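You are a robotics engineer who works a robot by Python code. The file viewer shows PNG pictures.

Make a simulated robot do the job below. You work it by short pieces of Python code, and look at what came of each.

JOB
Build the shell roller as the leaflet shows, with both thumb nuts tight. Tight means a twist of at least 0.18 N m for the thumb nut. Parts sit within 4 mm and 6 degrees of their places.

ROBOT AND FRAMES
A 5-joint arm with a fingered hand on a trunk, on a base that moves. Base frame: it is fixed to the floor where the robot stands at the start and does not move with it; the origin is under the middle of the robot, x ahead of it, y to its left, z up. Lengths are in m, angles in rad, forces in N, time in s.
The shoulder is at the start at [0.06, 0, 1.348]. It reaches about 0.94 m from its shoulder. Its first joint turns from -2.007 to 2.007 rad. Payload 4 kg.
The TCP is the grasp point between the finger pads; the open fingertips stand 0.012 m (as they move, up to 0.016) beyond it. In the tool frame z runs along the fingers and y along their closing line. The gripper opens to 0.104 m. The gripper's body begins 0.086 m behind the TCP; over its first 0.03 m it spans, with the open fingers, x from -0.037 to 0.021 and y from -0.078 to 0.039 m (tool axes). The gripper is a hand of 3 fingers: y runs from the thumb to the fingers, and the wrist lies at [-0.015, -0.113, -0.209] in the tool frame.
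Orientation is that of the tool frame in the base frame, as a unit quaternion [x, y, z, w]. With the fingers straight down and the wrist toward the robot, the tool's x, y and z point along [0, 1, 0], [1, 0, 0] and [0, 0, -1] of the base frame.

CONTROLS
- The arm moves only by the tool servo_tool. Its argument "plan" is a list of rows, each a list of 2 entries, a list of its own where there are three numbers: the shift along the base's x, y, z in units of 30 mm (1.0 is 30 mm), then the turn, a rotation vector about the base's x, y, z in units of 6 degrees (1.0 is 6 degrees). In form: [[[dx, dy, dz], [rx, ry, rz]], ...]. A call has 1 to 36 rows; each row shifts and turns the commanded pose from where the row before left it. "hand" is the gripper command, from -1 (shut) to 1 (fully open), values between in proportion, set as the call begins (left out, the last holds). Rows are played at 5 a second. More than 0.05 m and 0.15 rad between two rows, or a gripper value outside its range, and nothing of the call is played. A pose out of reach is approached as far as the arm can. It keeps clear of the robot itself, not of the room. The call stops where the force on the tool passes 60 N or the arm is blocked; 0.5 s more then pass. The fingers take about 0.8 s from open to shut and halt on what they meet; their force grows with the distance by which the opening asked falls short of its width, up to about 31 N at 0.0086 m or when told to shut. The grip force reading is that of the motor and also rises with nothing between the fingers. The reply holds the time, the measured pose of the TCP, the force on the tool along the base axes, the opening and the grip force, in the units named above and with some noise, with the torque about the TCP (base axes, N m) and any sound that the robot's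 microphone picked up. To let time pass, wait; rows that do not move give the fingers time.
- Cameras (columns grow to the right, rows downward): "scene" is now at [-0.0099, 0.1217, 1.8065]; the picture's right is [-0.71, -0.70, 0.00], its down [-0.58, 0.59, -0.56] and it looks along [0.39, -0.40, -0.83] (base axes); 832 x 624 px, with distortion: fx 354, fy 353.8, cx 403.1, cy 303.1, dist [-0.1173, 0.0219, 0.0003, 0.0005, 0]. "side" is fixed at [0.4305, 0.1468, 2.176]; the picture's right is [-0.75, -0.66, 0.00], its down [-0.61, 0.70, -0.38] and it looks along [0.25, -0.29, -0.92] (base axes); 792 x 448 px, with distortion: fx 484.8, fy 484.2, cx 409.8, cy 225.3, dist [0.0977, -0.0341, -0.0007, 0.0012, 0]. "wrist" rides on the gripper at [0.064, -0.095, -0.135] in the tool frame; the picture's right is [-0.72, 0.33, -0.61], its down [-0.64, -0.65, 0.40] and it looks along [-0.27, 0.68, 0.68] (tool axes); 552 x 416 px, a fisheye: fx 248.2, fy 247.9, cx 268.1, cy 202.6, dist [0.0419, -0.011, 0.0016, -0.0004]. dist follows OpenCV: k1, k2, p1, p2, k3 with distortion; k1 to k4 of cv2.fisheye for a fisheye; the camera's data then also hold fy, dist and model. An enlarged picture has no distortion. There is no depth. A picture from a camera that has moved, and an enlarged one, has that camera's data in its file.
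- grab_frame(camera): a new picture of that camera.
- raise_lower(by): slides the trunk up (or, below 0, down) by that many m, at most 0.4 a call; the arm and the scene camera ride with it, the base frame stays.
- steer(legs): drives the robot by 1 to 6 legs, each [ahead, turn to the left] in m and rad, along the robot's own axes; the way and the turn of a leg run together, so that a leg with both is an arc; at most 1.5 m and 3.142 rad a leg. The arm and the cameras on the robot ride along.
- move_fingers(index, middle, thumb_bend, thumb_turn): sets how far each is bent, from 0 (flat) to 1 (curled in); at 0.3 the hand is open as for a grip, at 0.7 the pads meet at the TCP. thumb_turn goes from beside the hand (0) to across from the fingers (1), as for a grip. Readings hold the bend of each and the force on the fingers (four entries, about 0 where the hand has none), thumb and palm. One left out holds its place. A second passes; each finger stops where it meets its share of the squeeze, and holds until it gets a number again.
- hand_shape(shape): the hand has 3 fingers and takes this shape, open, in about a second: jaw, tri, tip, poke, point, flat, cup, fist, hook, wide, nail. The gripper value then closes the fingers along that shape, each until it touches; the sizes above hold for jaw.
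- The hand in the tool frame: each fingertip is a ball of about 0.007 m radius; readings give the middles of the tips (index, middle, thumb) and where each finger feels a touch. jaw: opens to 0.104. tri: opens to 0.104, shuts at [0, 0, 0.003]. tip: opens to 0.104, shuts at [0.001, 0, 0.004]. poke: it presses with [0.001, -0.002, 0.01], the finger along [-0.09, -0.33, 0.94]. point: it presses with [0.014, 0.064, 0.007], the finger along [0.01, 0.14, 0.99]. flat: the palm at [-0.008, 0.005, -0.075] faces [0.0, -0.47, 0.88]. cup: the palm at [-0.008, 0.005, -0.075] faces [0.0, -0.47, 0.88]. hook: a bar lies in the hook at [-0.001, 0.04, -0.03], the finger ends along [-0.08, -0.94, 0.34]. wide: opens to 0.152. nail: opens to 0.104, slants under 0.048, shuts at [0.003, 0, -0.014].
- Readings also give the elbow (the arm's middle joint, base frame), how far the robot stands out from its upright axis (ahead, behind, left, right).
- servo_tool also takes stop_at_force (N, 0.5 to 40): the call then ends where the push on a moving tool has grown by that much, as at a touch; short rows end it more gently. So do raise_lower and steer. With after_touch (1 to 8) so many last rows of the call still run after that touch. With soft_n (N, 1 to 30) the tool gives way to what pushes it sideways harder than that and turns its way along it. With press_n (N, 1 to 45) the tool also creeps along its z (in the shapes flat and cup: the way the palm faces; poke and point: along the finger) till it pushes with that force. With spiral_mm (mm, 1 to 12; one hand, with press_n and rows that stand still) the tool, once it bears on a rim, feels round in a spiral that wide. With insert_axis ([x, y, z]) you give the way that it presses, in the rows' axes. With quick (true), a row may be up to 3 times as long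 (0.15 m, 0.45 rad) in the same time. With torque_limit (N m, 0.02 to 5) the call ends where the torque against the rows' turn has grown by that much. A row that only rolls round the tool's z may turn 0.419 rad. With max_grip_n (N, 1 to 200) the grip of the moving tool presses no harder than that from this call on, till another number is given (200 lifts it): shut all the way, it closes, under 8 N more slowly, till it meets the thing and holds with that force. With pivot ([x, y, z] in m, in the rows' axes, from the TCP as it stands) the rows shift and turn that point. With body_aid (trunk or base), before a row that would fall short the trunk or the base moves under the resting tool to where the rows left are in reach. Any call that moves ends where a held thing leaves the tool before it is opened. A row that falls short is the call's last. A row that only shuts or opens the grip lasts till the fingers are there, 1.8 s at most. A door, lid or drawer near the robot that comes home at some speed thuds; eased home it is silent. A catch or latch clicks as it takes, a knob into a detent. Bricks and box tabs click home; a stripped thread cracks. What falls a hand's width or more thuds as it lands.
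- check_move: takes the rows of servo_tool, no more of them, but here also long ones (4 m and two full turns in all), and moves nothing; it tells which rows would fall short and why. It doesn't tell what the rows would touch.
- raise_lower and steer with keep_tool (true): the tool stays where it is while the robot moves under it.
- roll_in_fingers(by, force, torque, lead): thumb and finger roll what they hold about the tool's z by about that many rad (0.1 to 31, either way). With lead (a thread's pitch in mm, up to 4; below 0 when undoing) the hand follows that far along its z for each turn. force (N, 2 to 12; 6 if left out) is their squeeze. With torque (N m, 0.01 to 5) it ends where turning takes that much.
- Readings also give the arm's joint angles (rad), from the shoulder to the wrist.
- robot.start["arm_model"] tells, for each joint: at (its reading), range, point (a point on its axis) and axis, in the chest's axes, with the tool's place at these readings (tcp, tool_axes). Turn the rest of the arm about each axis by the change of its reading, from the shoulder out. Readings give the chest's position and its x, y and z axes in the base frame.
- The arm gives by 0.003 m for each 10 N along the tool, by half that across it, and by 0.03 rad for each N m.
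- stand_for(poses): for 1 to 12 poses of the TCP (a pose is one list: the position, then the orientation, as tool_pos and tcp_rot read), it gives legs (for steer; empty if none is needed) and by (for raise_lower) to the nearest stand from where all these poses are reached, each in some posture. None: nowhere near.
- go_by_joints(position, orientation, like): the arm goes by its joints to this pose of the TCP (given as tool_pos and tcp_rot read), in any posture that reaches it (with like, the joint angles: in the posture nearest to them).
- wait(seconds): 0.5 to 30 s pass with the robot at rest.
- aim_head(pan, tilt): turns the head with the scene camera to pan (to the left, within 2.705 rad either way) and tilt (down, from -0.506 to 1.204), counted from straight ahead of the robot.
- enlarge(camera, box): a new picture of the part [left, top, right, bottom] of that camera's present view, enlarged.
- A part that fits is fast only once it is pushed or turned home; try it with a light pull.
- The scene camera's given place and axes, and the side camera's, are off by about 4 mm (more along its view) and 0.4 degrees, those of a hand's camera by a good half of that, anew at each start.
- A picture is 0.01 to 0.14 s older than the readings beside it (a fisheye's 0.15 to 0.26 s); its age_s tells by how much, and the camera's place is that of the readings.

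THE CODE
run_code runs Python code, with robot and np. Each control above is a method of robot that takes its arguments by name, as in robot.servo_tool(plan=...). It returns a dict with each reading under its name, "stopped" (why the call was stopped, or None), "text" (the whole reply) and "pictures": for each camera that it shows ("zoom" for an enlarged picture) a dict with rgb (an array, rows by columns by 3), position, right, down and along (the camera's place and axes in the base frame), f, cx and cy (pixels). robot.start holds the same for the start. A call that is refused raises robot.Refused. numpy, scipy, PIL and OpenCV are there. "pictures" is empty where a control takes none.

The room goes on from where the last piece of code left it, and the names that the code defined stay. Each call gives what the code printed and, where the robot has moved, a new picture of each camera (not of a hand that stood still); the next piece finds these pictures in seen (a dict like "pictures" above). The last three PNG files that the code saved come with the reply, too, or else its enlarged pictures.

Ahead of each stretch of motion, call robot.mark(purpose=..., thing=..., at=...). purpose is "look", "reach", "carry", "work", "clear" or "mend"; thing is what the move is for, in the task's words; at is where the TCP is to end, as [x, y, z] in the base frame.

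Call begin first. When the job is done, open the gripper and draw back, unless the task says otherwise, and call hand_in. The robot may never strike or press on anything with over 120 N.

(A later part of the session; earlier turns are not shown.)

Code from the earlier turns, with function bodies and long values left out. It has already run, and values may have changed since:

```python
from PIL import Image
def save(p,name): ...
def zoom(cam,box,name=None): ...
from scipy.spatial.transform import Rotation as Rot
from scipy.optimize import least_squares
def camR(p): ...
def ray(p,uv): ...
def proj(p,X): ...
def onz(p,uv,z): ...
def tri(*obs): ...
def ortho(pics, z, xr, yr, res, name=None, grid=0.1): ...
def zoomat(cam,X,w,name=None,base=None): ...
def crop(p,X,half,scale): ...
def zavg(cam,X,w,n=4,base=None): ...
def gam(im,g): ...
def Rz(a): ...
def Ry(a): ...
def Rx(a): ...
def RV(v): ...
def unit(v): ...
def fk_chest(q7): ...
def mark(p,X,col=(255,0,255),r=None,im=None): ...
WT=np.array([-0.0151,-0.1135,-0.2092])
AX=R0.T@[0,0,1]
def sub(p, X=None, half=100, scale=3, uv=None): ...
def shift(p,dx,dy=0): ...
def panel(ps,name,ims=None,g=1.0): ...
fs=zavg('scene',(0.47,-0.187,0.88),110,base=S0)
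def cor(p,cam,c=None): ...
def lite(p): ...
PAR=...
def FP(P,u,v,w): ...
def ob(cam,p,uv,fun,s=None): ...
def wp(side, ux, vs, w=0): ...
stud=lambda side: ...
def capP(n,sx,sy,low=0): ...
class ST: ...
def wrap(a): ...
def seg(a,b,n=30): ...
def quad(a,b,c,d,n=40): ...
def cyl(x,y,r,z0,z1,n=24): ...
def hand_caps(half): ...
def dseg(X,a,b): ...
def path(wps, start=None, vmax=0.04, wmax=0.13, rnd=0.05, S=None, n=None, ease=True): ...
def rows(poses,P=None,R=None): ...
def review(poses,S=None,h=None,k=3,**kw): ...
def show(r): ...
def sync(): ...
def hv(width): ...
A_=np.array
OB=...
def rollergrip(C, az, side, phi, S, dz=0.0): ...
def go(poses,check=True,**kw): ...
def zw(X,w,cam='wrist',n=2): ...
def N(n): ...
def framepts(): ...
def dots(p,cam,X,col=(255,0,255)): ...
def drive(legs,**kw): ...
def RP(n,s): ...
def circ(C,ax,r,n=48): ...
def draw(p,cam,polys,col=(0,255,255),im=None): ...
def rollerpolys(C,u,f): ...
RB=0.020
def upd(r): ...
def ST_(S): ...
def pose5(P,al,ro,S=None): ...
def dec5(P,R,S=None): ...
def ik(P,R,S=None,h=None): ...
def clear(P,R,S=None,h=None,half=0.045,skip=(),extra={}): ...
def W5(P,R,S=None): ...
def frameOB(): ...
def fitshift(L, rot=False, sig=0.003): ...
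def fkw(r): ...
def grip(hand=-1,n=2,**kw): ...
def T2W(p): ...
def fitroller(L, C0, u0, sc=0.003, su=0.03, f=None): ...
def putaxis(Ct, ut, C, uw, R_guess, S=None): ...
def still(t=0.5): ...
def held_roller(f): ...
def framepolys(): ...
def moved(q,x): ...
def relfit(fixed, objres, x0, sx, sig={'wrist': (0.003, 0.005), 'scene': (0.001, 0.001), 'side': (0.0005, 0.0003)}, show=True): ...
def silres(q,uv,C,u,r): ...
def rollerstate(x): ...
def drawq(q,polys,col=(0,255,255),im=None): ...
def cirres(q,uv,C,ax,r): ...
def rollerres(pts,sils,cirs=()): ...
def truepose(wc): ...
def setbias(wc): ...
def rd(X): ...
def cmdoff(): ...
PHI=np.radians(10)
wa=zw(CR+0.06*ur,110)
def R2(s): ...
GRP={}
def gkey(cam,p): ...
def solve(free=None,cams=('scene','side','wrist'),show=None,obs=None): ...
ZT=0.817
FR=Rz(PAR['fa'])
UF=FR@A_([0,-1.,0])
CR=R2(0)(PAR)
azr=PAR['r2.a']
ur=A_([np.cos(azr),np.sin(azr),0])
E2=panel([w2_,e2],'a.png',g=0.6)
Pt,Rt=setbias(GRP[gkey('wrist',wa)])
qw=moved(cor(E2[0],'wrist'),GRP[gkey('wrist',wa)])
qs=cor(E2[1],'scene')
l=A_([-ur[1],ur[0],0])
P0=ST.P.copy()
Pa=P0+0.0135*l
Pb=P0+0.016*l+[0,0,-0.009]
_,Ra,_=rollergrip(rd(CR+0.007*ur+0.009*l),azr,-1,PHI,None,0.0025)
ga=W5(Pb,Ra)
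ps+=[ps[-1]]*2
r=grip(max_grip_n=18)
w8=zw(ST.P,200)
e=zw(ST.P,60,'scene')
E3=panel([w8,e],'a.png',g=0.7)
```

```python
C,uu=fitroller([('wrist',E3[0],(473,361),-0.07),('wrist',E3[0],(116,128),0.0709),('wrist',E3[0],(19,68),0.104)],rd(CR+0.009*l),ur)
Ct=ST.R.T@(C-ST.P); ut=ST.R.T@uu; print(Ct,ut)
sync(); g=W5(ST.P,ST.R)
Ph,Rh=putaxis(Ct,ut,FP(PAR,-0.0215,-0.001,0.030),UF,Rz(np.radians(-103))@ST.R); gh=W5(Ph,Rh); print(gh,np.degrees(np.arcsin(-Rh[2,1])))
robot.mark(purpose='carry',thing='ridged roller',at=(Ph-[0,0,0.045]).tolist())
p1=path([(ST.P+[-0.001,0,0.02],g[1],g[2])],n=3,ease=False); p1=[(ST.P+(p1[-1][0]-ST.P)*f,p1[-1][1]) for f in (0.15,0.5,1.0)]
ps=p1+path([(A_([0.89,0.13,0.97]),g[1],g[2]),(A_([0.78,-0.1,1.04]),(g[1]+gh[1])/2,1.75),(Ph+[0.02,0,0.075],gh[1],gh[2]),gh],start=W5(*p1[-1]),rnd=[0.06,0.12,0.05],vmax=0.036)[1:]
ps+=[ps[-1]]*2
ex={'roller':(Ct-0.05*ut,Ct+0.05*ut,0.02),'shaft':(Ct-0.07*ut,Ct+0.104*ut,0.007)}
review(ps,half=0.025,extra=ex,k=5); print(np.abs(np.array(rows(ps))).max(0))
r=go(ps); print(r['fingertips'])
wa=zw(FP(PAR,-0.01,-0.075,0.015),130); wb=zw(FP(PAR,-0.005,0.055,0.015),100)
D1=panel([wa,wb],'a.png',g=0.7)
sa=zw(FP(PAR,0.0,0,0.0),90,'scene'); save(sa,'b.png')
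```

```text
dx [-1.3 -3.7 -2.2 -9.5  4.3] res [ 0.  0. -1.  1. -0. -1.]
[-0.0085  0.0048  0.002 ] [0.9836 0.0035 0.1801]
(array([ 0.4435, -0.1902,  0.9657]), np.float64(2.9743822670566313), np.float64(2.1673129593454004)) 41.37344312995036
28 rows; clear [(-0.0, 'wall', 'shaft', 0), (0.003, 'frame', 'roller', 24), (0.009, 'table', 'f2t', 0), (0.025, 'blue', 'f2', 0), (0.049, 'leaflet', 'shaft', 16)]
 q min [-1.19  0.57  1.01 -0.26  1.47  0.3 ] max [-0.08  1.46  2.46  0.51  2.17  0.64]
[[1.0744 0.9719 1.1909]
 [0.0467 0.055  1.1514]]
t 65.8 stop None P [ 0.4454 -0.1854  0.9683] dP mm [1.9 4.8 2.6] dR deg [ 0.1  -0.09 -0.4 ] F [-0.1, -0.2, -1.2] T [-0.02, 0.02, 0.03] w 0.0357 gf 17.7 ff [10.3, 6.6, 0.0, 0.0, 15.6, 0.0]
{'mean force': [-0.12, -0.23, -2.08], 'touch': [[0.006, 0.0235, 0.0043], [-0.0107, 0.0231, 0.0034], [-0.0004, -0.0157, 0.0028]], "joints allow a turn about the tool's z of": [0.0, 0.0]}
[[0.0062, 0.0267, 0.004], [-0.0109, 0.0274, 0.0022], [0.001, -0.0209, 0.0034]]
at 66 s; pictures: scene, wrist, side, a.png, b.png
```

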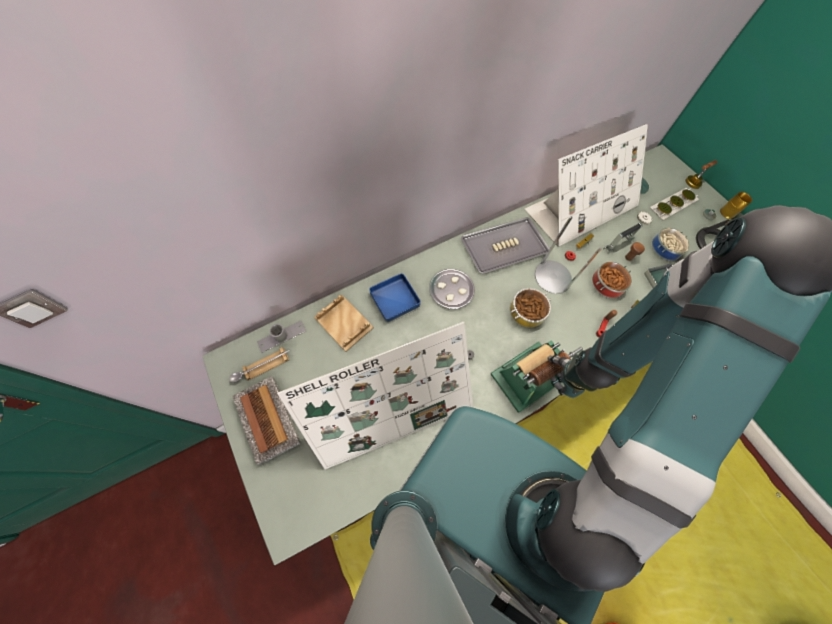

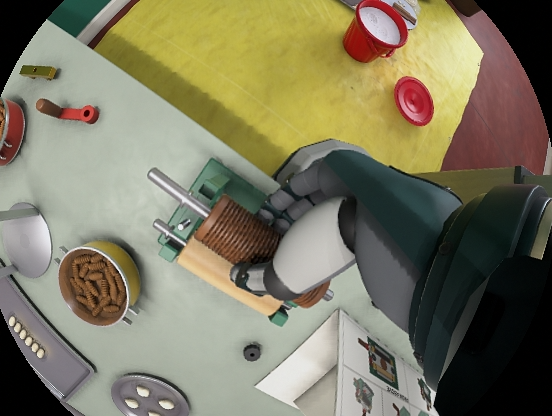

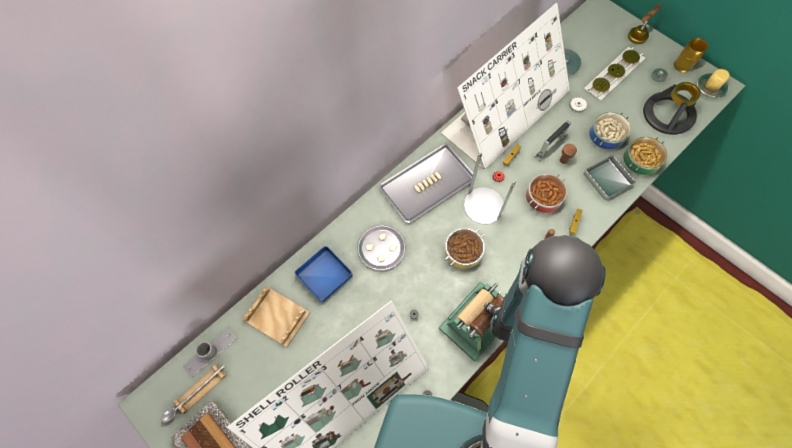

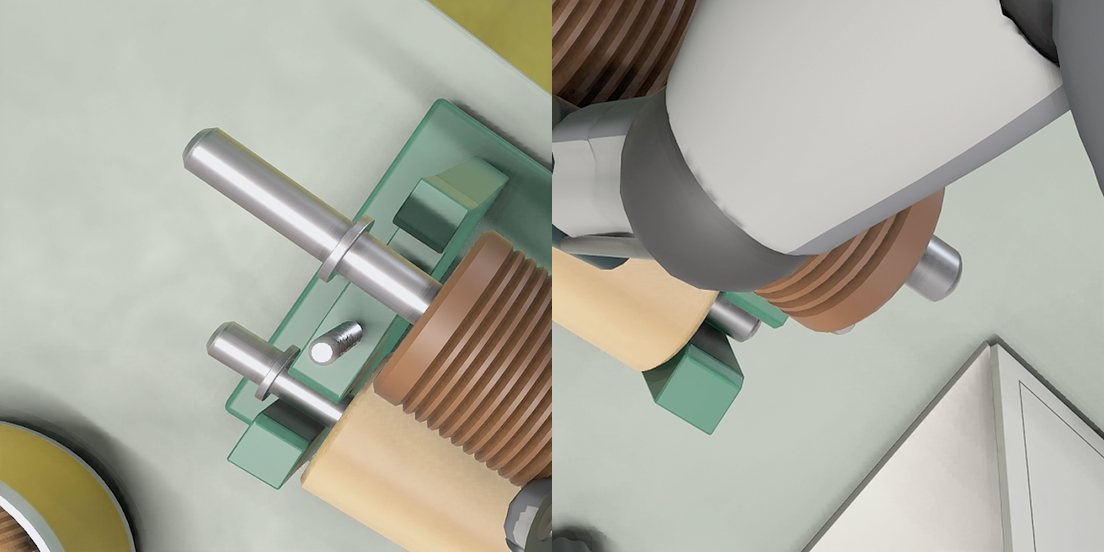

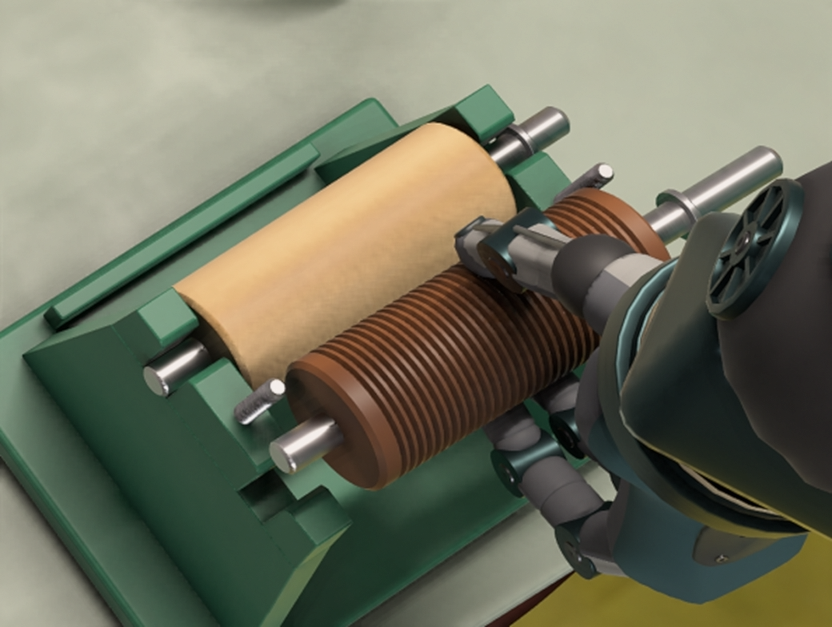

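```python
def sync2(): sync(); ST.cP=ST.P+cmdoff()
def rollerres(pts,sils,cirs=()):
    def f(x,Q):
        C,u=rollerstate(x)
        return np.r_[np.concatenate([proj(Q(c,p),C+s*u)-uv for c,p,uv,s in pts]),[silres(Q(s[0],s[1]),s[2],C,u,s[3] if len(s)>3 else RB) for s in sils],[cirres(Q(c,p),uv,C+s*u,u,r) for c,p,uv,s,r in cirs]]
    return f
FO=[('wrist',D1[0],(321,352),stud(-1)),('wrist',D1[0],(228,458),wp(-1,'+Xo',-1)),('wrist',D1[0],(278,489),wp(-1,'+Xo',1)),('wrist',D1[0],(421,178),wp(-1,'-Xo',-1)),('wrist',D1[0],(470,211),wp(-1,'-Xo',1)),
 ('wrist',D1[1],(656,402),wp(1,'+Xo',-1)),('wrist',D1[1],(710,435),wp(1,'+Xo',1)),
 ('scene',sa,(277,387),stud(1)),('scene',sa,(606,173),stud(-1)),('scene',sa,(353,521),wp(1,'-Xo',-1)),('scene',sa,(490,84),wp(-1,'+Xo',-1))]
fixed=[(c,p,uv,f(PAR)) for c,p,uv,f in FO]
for c,p,uv,f in FO[:7]: ob(c,p,uv,f,2.5)
pts=[('wrist',D1[0],(197,147),0.104),('wrist',D1[0],(347,249),0.0709),('scene',sa,(281,457),-0.07),('scene',sa,(680,213),0.0709)]
sils=[('wrist',D1[0],(225,134),0.005),('wrist',D1[0],(200,178),0.005),('scene',sa,(760,147),0.005),('scene',sa,(772,182),0.005)]
cirs=[('wrist',D1[1],uv,-0.0695,0.0045) for uv in [(940,301),(962,262)]]
x,wc,Q=relfit(fixed,rollerres(pts,sils,cirs),A_([-0.0215,0,0.03,0,0]),A_([.01,.01,.01,.1,.2]))
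C,uu=rollerstate(x); pol=rollerpolys(C,uu,0.104)+rollerpolys(FP(PAR,0.0215,-0.001,-0.0165),UF,0.0874)
panel([wa,wb],'a.png',[drawq(Q('wrist',p),pol,im=drawq(Q('wrist',p),framepolys(),(255,0,255))) for p in (wa,wb)],g=0.8)
Image.fromarray(drawq(Q('scene',sa),pol,im=drawq(Q('scene',sa),framepolys(),(255,0,255)))).save('b.png')
Pt,Rt=setbias(wc); Ct=Rt.T@(C-Pt); ut=Rt.T@uu; print(Ct,ut,cmdoff())
```

```text
fixed res [ 0.  1. -1.  1. -0.  0.  1.  0. -1. -1. -0. -0.  1. -1.  1.  0. -0. -2.  0.  1. -1.  1.]
obj res [ 1. -1. -0. -0.  0.  1.  1.  1. -1. -2. -2.  1. -0.  0.]
x [-18.2   2.9  32.1 -36.7  35.5] sd [ 0.3  0.3  0.7  2.7 10. ]
wrist cam [ 0.3  1.3 -0.3 -1.7 -0.7  0. ] scene [ 0.3  0.2 -0.   0.2 -0.2  0.5]
[-0.0068  0.0041  0.0031] [0.9909 0.0021 0.1343] [-0.002  -0.0038 -0.0014]
at 66 s; pictures: scene, wrist, side, a.png, b.png
```

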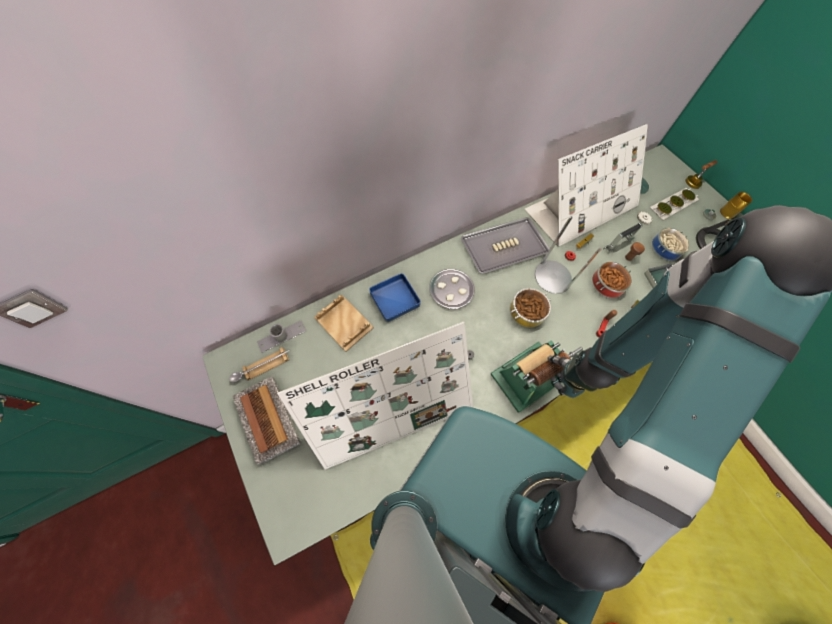

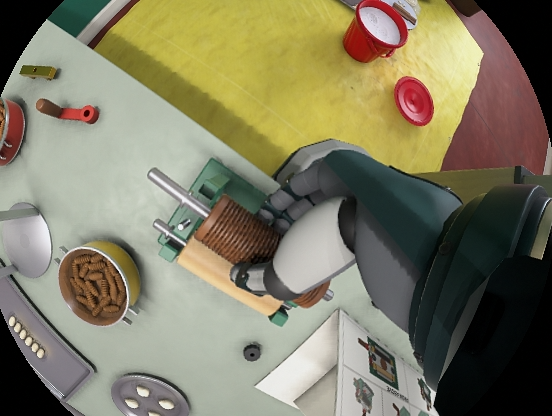

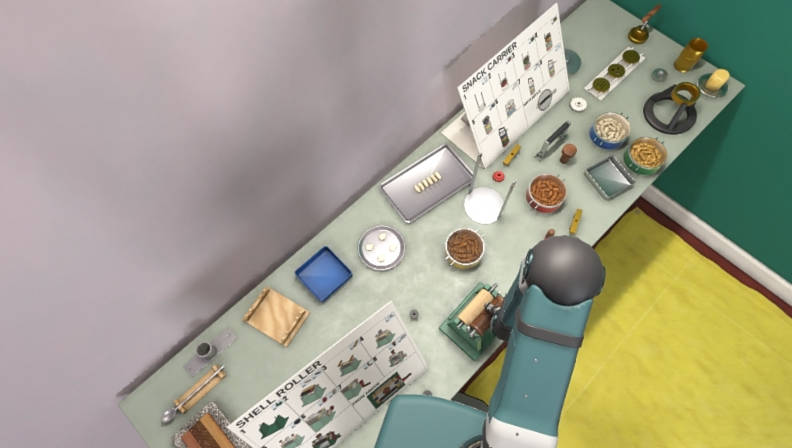

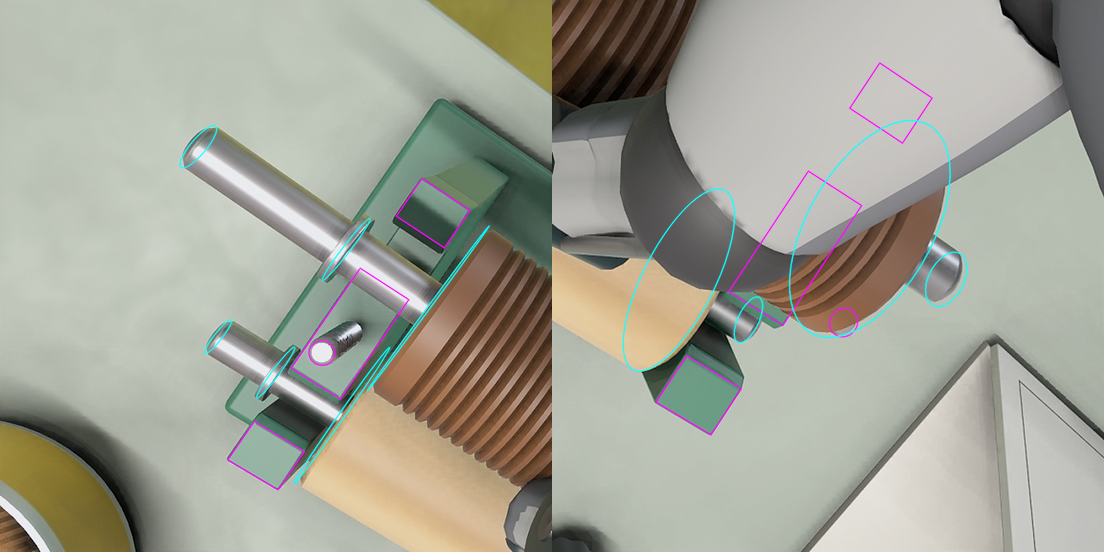

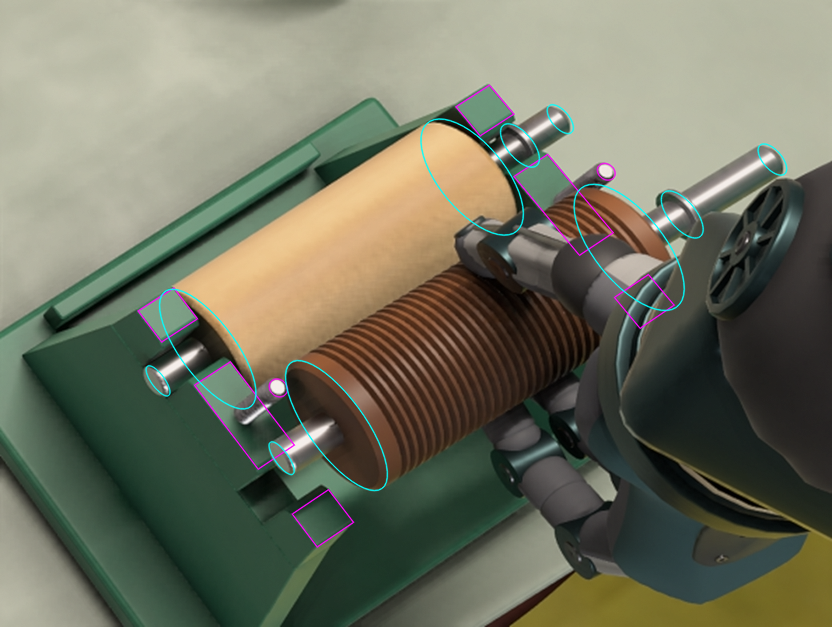

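```python
print(ST.r['chest axes'],ST.r['chest position'])
sync2()
P1,R1=putaxis(Ct,ut,rd(FP(PAR,-0.0215,-0.001,0.030)),ST.bR@UF,ST.R)
P2,R2_=putaxis(Ct,ut,rd(FP(PAR,-0.0215,-0.001,0.0225)),ST.bR@UF,ST.R)
print(P1-ST.P,P1-ST.cP,np.degrees(Rot.from_matrix(R1@ST.R.T).as_rotvec()),ik(P2,R2_)[0])
ps=path([W5(P1,R1),W5(P2,R2_)],vmax=0.005,wmax=0.025,rnd=0.003,ease=False); ps+=[ps[-1]]*2
r=go(ps); print(ST.r['chest axes'],ST.r['chest position'],cmdoff())
def held(f): 
    return rollerpolys(ST.bR.T@(ST.P+ST.R@Ct-ST.bt),ST.bR.T@ST.R@ut,f)
def infr(X): return FR.T@(np.array(X)-FP(PAR,0,0,0))
print('roller now',infr(ST.bR.T@(ST.P+ST.R@Ct-ST.bt))*1000,FR.T@ST.bR.T@ST.R@ut)
wa=zw(FP(PAR,-0.01,-0.075,0.01),130); sa=zw(FP(PAR,0.0,0,0.0),90,'scene')
D1=panel([wa,sa],'a.png',[drawq(q,held(0.104),im=drawq(q,framepolys(),(255,0,255))) for q in (moved(cor(wa,'wrist'),wc),cor(sa,'scene'))],g=0.8)
```

```text
[[0.3617, -0.9323, -0.0051], [0.9323, 0.3617, -0.0079], [0.0092, -0.0019, 1.0]] [0.2548, 0.1719, 1.35]
[-0.0031 -0.004  -0.0024] [-0.0011 -0.0002 -0.0009] [2.1123 1.4221 2.0744] [-0.0731  0.8392  2.3754 -0.1955  2.1332]
t 67.2 stop None P [ 0.4437 -0.1884  0.9586] dP mm [1.4 1.  0.2] dR deg [ 0.02 -0.04  0.07] F [-0.3, 0.6, -2.3] T [0.01, -0.02, 0.0] w 0.0357 gf 18.4 ff [10.2, 6.7, 0.0, 0.0, 15.7, 0.0]
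{'mean force': [-0.03, 0.37, -1.99], 'touch': [[0.0057, 0.0231, 0.0041], [-0.0112, 0.023, 0.0031], [0.0002, -0.0161, 0.0023]], "joints allow a turn about the tool's z of": [0.0, 0.0]}
[[0.3617, -0.9323, -0.0051], [0.9323, 0.3617, -0.0079], [0.0092, -0.0019, 1.0]] [0.2548, 0.1719, 1.35] [-0.0007 -0.0006 -0.0003]
roller now [-20.1485   0.0402  22.6667] [ 0.0012 -1.     -0.0004]
at 67 s; pictures: scene, wrist, side, a.png
```

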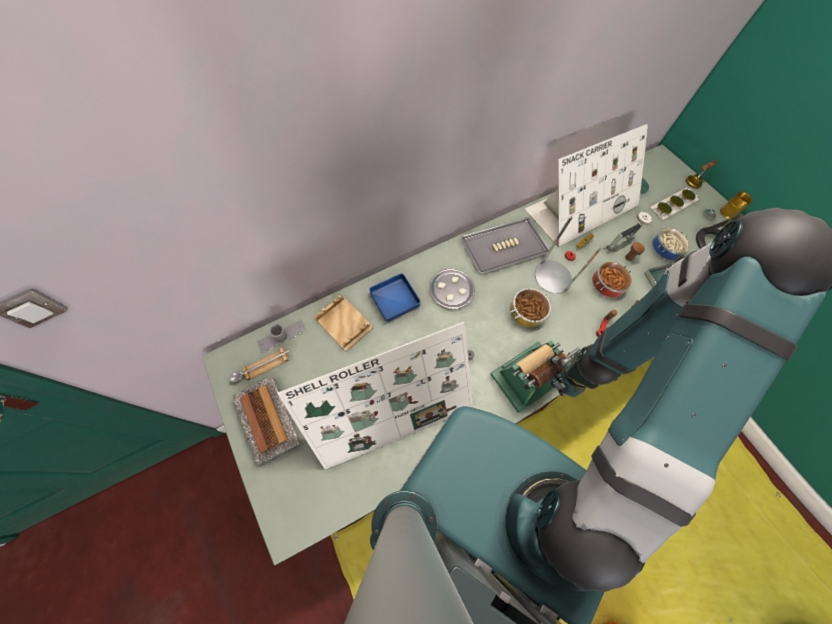

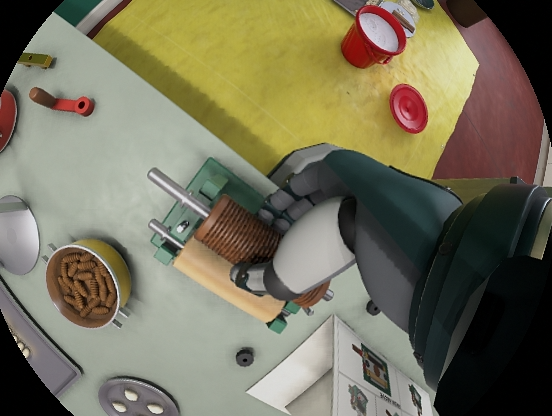

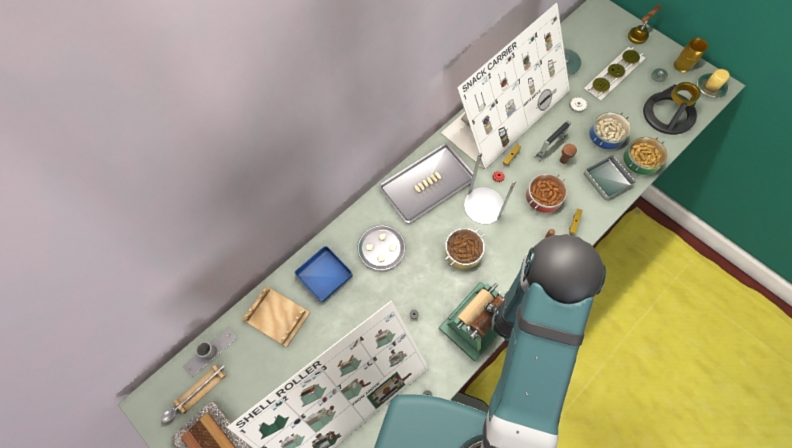

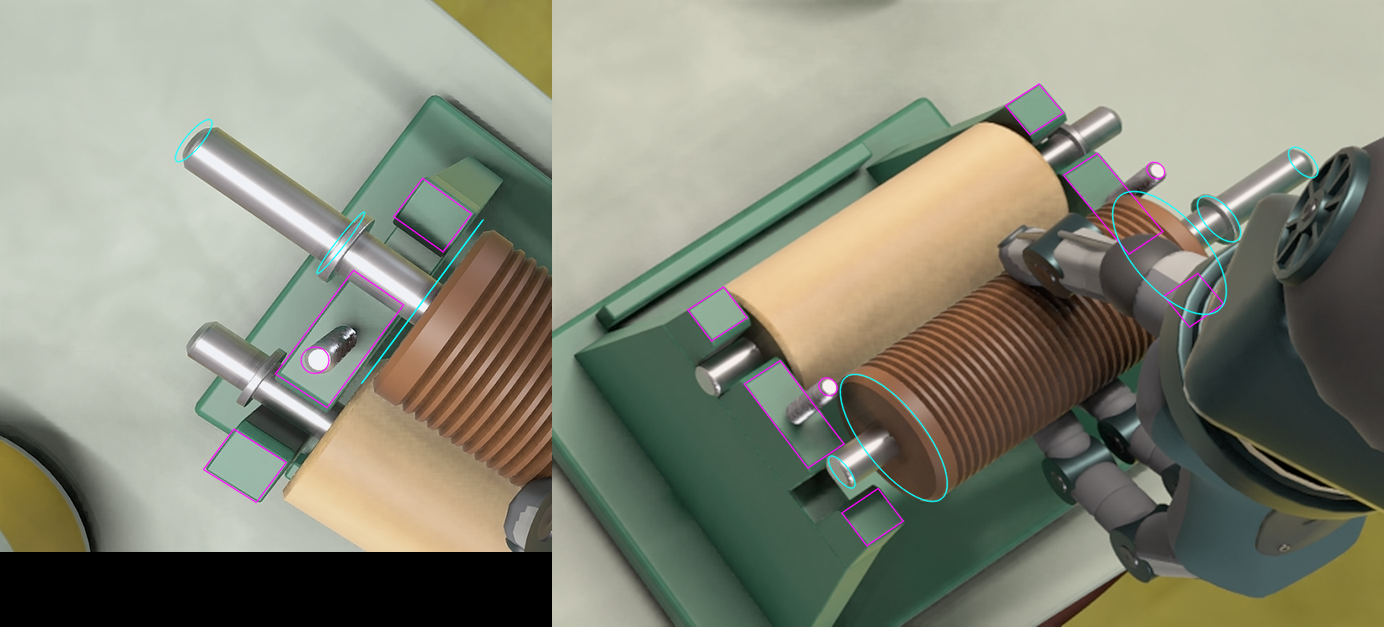

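```python
g=W5(ST.cP,ST.cR); d=FR@A_([-0.0014,-0.0018,0])
P1=ST.cP+d+[0,0,-0.001]; P2=ST.cP+d+[0,0,-0.0375]
ps=path([(P1,g[1],g[2]),(P2,g[1],g[2])],vmax=0.0045,rnd=0.001,ease=False); ps=[(P1,pose5(P1,g[1],g[2]))]+ps; ps+=[ps[-1]]*2
r=go(ps,stop_at_force=5)
print('roller now',infr(ST.bR.T@(ST.P+ST.R@Ct-ST.bt))*1000,FR.T@ST.bR.T@ST.R@ut,r['fingertips'])
wa=zw(FP(PAR,-0.01,-0.075,-0.01),130); sa=zw(FP(PAR,0.0,0,0.0),90,'scene')
seat=rollerpolys(FP(PAR,-0.0215,-0.001,-0.0165),UF,0.104)
D1=panel([wa,sa],'a.png',[drawq(q,seat,im=drawq(q,framepolys(),(255,0,255))) for q in (moved(cor(wa,'wrist'),wc),cor(sa,'scene'))],g=0.8)
```

```text
t 69.9 stop None P [ 0.4415 -0.1901  0.922 ] dP mm [0.7 1.  1.1] dR deg [ 0.2   0.07 -0.1 ] F [0.2, 0.6, -1.9] T [-0.02, 0.01, 0.03] w 0.0357 gf 17.9 ff [10.2, 6.7, 0.1, 0.0, 15.7, 0.0]
{'mean force': [-0.22, -0.13, -2.0], 'touch': [[0.0061, 0.0228, 0.0052], [-0.0105, 0.0226, 0.0027], [0.0001, -0.0158, 0.0033]], "joints allow a turn about the tool's z of": [0.0, 0.0]}
roller now [-22.2198  -1.7773 -13.9123] [-0.0069 -1.     -0.0034] [[0.0062, 0.0267, 0.004], [-0.0109, 0.0274, 0.0022], [0.001, -0.0209, 0.0034]]
at 70 s; pictures: scene, wrist, side, a.png
```

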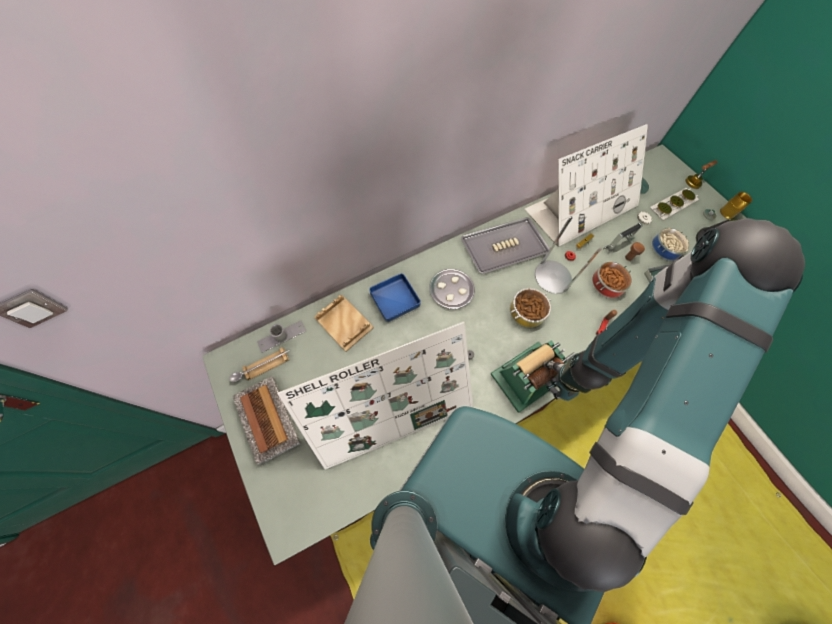

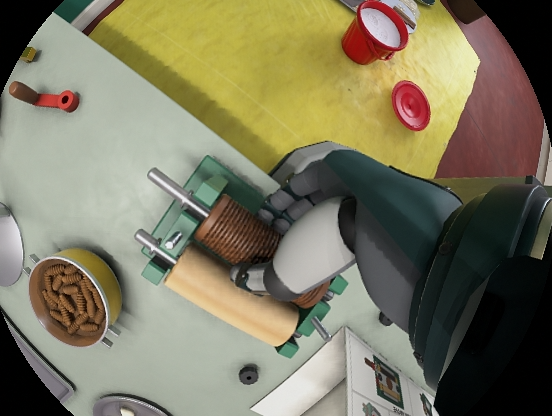

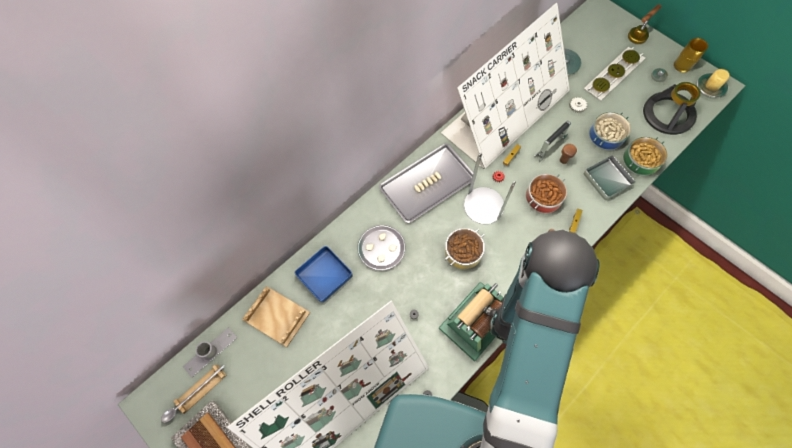

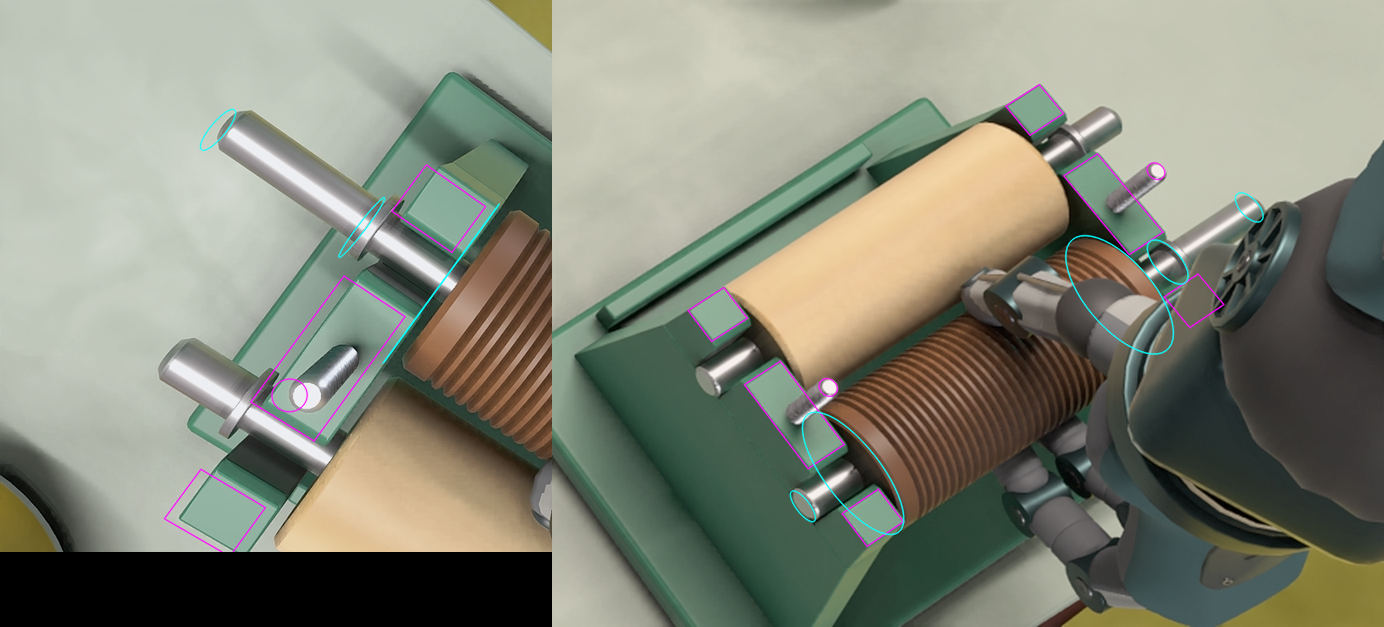

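```python
hs=zw((0.67,-0.70,0.84),60,'scene'); hd=zw((0.67,-0.70,0.84),110,'side')
H1=panel([hs],'a.png'); H2=panel([hd],'b.png')
print({k:round(v,4) for k,v in PAR.items() if k.startswith('cap') or k in('zt','Hc','Lc','Wc','Tc','rg.x','rg.y','rg.z')})
```

```text
{'zt': np.float64(0.8176), 'cap1.x': np.float64(0.4263), 'cap1.y': np.float64(-0.605), 'cap1.a': np.float64(0.3109), 'cap2.x': np.float64(0.7045), 'cap2.y': np.float64(-0.6667), 'cap2.a': np.float64(0.0696), 'Hc': np.float64(0.0226), 'Lc': np.float64(0.0398), 'Wc': np.float64(0.0077), 'Tc': np.float64(0.0118), 'rg.x': np.float64(0.692), 'rg.y': np.float64(-0.5837), 'rg.z': np.float64(0.8322)}
at 70 s; pictures: a.png, b.png
```

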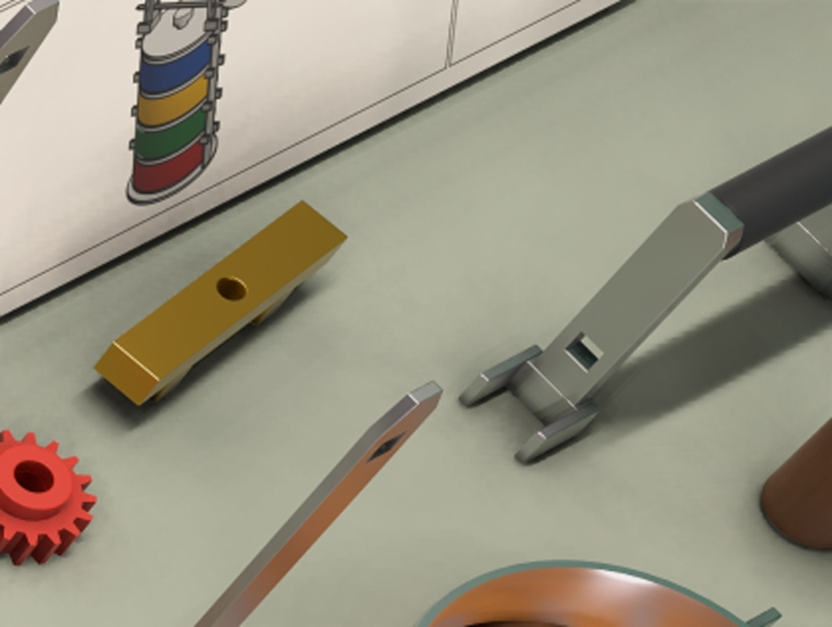

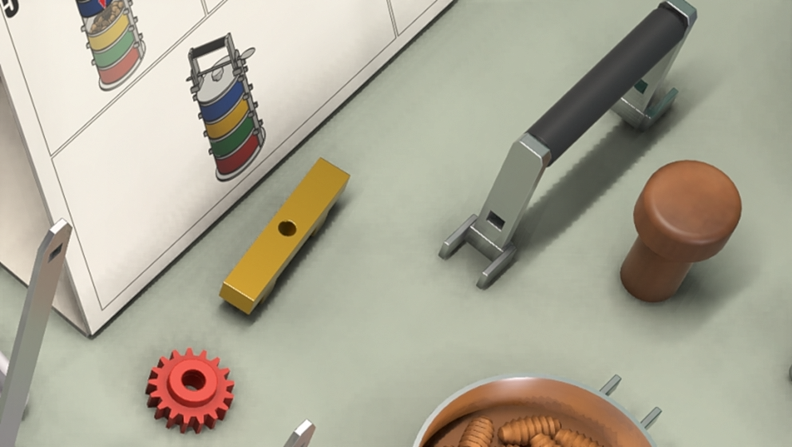

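```python
qs=cor(hs,'scene'); qd=cor(hd,'side')
hA=onz(qs,(555,400),ZT+0.01); hA2=onz(qd,(487,240),ZT+0.01); print('post foot',hA,hA2)
for z in (0.89,0.90,0.91): print(z,onz(qs,(712,212),z),onz(qd,(535,146),z))
print('rod tops',[onz(qs,(425,390),z) for z in (1.05,1.06)],[onz(qd,(304,426),z) for z in (1.05,1.06)],onz(qs,(40,3),1.055),onz(qd,(60,225),1.055))
sn=onz(qd,[(91,336),(455,2)],ZT); print('snack foot',sn)
pl=onz(qd,(650,278),ZT); print('plunger foot',pl,[onz(qd,(690,197),z) for z in (0.88,0.89)])
def hand_caps(half):
    PIP=np.array([0.061+(half-0.032)*(0.11 if half>0.032 else 0.36),-0.028-(half-0.032)*0.42])
    return {'wrist':(WT,WT+0.001*AX,0.055),'neck':(WT,WT+0.11*AX,0.04),'palm':(WT+0.11*AX,[-0.003,0.018,-0.07],0.026),
     'thumbb':([0.002,-0.03,-0.085],[0.002,-0.035-0.25*half,-0.045],0.018),'thumb':([0.002,-0.035-0.25*half,-0.045],[0,-half,0.003],0.009),
     'f1':([0.012,0.035,-0.068],np.r_[0.009,PIP],0.011),'f2':([-0.015,0.035,-0.068],np.r_[-0.013,PIP],0.011),
     'f1t':(np.r_[0.009,PIP],[0.006,half,0.004],0.009),'f2t':(np.r_[-0.013,PIP],[-0.011,half,0.004],0.009),
     'cam':([0.068,-0.105,-0.145],[0.068,-0.105,-0.146],0.028),'camarm':([0.068,-0.105,-0.145],WT+0.07*AX,0.012)}
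```

```text
post foot [ 0.633  -0.7263  0.827 ] [ 0.6366 -0.728   0.827 ]
0.89 [ 0.6397 -0.7431  0.89  ] [ 0.638  -0.7387  0.89  ]
0.9 [ 0.6376 -0.7321  0.9   ] [ 0.6363 -0.7319  0.9   ]
0.91 [ 0.6356 -0.7211  0.91  ] [ 0.6347 -0.725   0.91  ]
rod tops [array([ 0.6078, -0.4792,  1.05  ]), array([ 0.6057, -0.4693,  1.06  ])] [array([ 0.6072, -0.4765,  1.05  ]), array([ 0.6056, -0.4709,  1.06  ])] [ 0.7247 -0.4819  1.055 ] [ 0.7241 -0.4823  1.055 ]
snack foot [[ 0.7423 -0.5799  0.817 ]
 [ 0.7222 -0.8287  0.817 ]]
plunger foot [ 0.572  -0.7659  0.817 ] [array([ 0.5748, -0.7681,  0.88  ]), array([ 0.5736, -0.761 ,  0.89  ])]
at 70 s; pictures: none, as the robot has not moved
```

```python
OB['rods']=np.concatenate([seg([x+dx,y+dy,0.817],[x+dx,y+dy,1.056]) for x,y in ((0.7245,-0.482),(0.6065,-0.474)) for dx,dy in((0,-0.008),(0,0.008))])
OB['handle']=np.concatenate([seg([0.636+dx,-0.729,0.817],[0.636+dx,-0.729,0.902]) for dx in(-0.008,0.008)]+[seg([0.636+dx,-0.705,0.828],[0.636+dx,-0.73,0.828],6) for dx in(-0.012,0.012)]+[seg([0.636+dx,-0.729,0.902],[0.628+dx,-0.835,0.902]) for dx in(-0.008,0.008)])
OB['snack']=quad(A_([0.7423,-0.58,0.82]),A_([0.709,-0.995,0.82]),A_([0.86,-1.008,1.087]),A_([0.894,-0.592,1.087]),60)
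OB['plunger']=cyl(0.574,-0.766,0.02,0.86,0.884)
OB['rg']=cyl(0.692,-0.5837,0.02,0.817,0.828)
OB['pots']=np.r_[cyl(0.625,-0.322,0.06,0.817,0.872),cyl(0.545,-0.62,0.06,0.817,0.872),cyl(0.525,-0.935,0.06,0.817,0.872),cyl(0.39,-0.93,0.06,0.817,0.872)]
OB['crankh']=cyl(0.459,-0.513,0.008,0.817,0.874)
def endgrip(C,azy,phi):
    # closing line along azimuth azy, leaned by phi about it; C is the middle of the bar
    y=A_([np.cos(azy),np.sin(azy),0]); z0=A_([0,0,-1.]); x0=np.cross(y,z0)
    z=np.cos(phi)*z0+np.sin(phi)*x0; R=np.c_[np.cross(y,z),y,z]
    return C-R@[-0.0025,0,0.0035],R
def standfor(P,R,d):
    W=P+R@WT; a=R@AX; az=np.arctan2(a[1],a[0]); return W[:2]-d*A_([np.cos(az),np.sin(az)]),az
C2=A_([PAR['cap2.x'],PAR['cap2.y'],0.8352]); C1=A_([PAR['cap1.x'],PAR['cap1.y'],0.8352])
for phi in (25,30,35,40):
    P,R=endgrip(C2,PAR['cap2.a']-np.pi/2,np.radians(phi))
    for d in (0.52,0.58):
        s,az=standfor(P,R,d); S=np.r_[s,1.349]; q,E,W,D,err=ik(P,R,S,az-0.3)
        print(phi,'az %.1f'%np.degrees(az),'S',s.round(3),'D %.3f'%D,clear(P,R,S,az-0.3,half=0.053)[:5])
    for v in (-1,1):
        P,R=endgrip(FP(PAR,0,v*0.061,0.007),PAR['fa'],np.radians(phi)); print('   put',v,[standfor(P,R,d)[0].round(3) for d in (0.25,0.35,0.45)],np.degrees(standfor(P,R,0)[1]).round(1))
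    P,R=endgrip(C1,PAR['cap1.a']-np.pi/2,np.radians(phi)); print('   cap1',[standfor(P,R,d)[0].round(3) for d in (0.22,0.3,0.4,0.5)],np.degrees(standfor(P,R,0)[1]).round(1))
```

```text
25 az -56.7 S [ 0.31  -0.126] D 0.614 [(0.005, 'table', 'f2t'), (0.006, 'rg', 'thumb'), (0.013, 'rods', 'fore'), (0.013, 'snack', 'f1t'), (0.02, 'handle', 'f2')]
25 az -56.7 S [ 0.277 -0.076] D 0.666 [(0.005, 'table', 'f2t'), (0.006, 'rg', 'thumb'), (0.006, 'rods', 'fore'), (0.013, 'snack', 'f1t'), (0.02, 'handle', 'f2')]
   put -1 [array([ 0.122, -0.454]), array([ 0.033, -0.5  ]), array([-0.056, -0.546])] 27.2
   put 1 [array([ 0.127, -0.332]), array([ 0.038, -0.378]), array([-0.051, -0.424])] 27.2
   cap1 [array([ 0.134, -0.378]), array([ 0.075, -0.324]), array([ 0.002, -0.256]), array([-0.071, -0.188])] -42.9
30 az -52.4 S [ 0.263 -0.149] D 0.619 [(0.005, 'table', 'f2t'), (0.006, 'rg', 'thumb'), (0.014, 'snack', 'f1t'), (0.016, 'handle', 'f2'), (0.022, 'rods', 'fore')]
30 az -52.4 S [ 0.226 -0.102] D 0.670 [(0.005, 'table', 'f2t'), (0.006, 'rg', 'thumb'), (0.014, 'snack', 'f1t'), (0.016, 'handle', 'f2'), (0.02, 'rods', 'fore')]
   put -1 [array([ 0.131, -0.486]), array([ 0.046, -0.539]), array([-0.04 , -0.591])] 31.5
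   put 1 [array([ 0.135, -0.365]), array([ 0.05 , -0.417]), array([-0.035, -0.469])] 31.5
   cap1 [array([ 0.108, -0.395]), array([ 0.046, -0.346]), array([-0.033, -0.283]), array([-0.111, -0.221])] -38.6
35 az -48.7 S [ 0.222 -0.172] D 0.625 [(0.004, 'table', 'f2t'), (0.006, 'rg', 'thumb'), (0.013, 'handle', 'f2'), (0.014, 'snack', 'f1t'), (0.02, 'pots', 'neck')]
35 az -48.7 S [ 0.182 -0.127] D 0.676 [(0.004, 'table', 'f2t'), (0.006, 'rg', 'thumb'), (0.013, 'handle', 'f2'), (0.014, 'snack', 'f1t'), (0.02, 'pots', 'neck')]
   put -1 [array([ 0.139, -0.515]), array([ 0.057, -0.573]), array([-0.024, -0.63 ])] 35.2
   put 1 [array([ 0.144, -0.393]), array([ 0.062, -0.451]), array([-0.02 , -0.508])] 35.2
   cap1 [array([ 0.085, -0.412]), array([ 0.02 , -0.366]), array([-0.062, -0.309]), array([-0.144, -0.251])] -34.9
40 az -45.5 S [ 0.186 -0.192] D 0.632 [(0.003, 'table', 'f2t'), (0.006, 'rg', 'thumb'), (0.01, 'handle', 'f2'), (0.011, 'pots', 'neck'), (0.015, 'snack', 'f1t')]
40 az -45.5 S [ 0.144 -0.15 ] D 0.682 [(0.003, 'table', 'f2t'), (0.006, 'rg', 'thumb'), (0.01, 'handle', 'f2'), (0.011, 'pots', 'neck'), (0.015, 'snack', 'f1t')]
   put -1 [array([ 0.147, -0.54 ]), array([ 0.069, -0.602]), array([-0.01 , -0.664])] 38.4
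   put 1 [array([ 0.151, -0.418]), array([ 0.073, -0.48 ]), array([-0.005, -0.542])] 38.4
   cap1 [array([ 0.065, -0.426]), array([-0.003, -0.384]), array([-0.088, -0.331]), array([-0.173, -0.279])] -31.7
at 70 s; pictures: none, as the robot has not moved
```

```python
z1=zoom('wrist',[250,90,552,300],'a.png')
z2=zoom('side',[340,330,560,448],'b.png')
W1=robot.grab_frame(camera='wrist')['pictures']['wrist']
def robotpolys(b,h,z):
    M=Rz(h); col=np.array([[-0.047,0.117,0],[-0.137,0.117,0],[-0.137,-0.117,0],[-0.047,-0.117,0],[-0.047,0.117,0]])
    return [np.concatenate([seg(p,q,8) for p,q in zip(c[:-1],c[1:])]) for c in [col@M.T+[b[0],b[1],zz] for zz in z]]
edge=seg([0.389+0.066*0.6,0.6,ZT],[0.389-0.066*0.8,-0.8,ZT],40)
Image.fromarray(draw(W1,'wrist',robotpolys(ST.b+[0.008,0,0],ST.h,[0.82,1.0])+[edge,circ([ST.b[0],ST.b[1],0.25],[0,0,1],0.286)])).resize((1104,832),Image.LANCZOS).save('c.png')
print(onz(cor(fs,'scene'),[(420,625),(830,300)],ZT))
```

```text
[[ 0.3875 -0.1059  0.817 ]
 [ 0.3745 -0.3331  0.817 ]]
at 70 s; pictures: a.png, b.png, c.png
```

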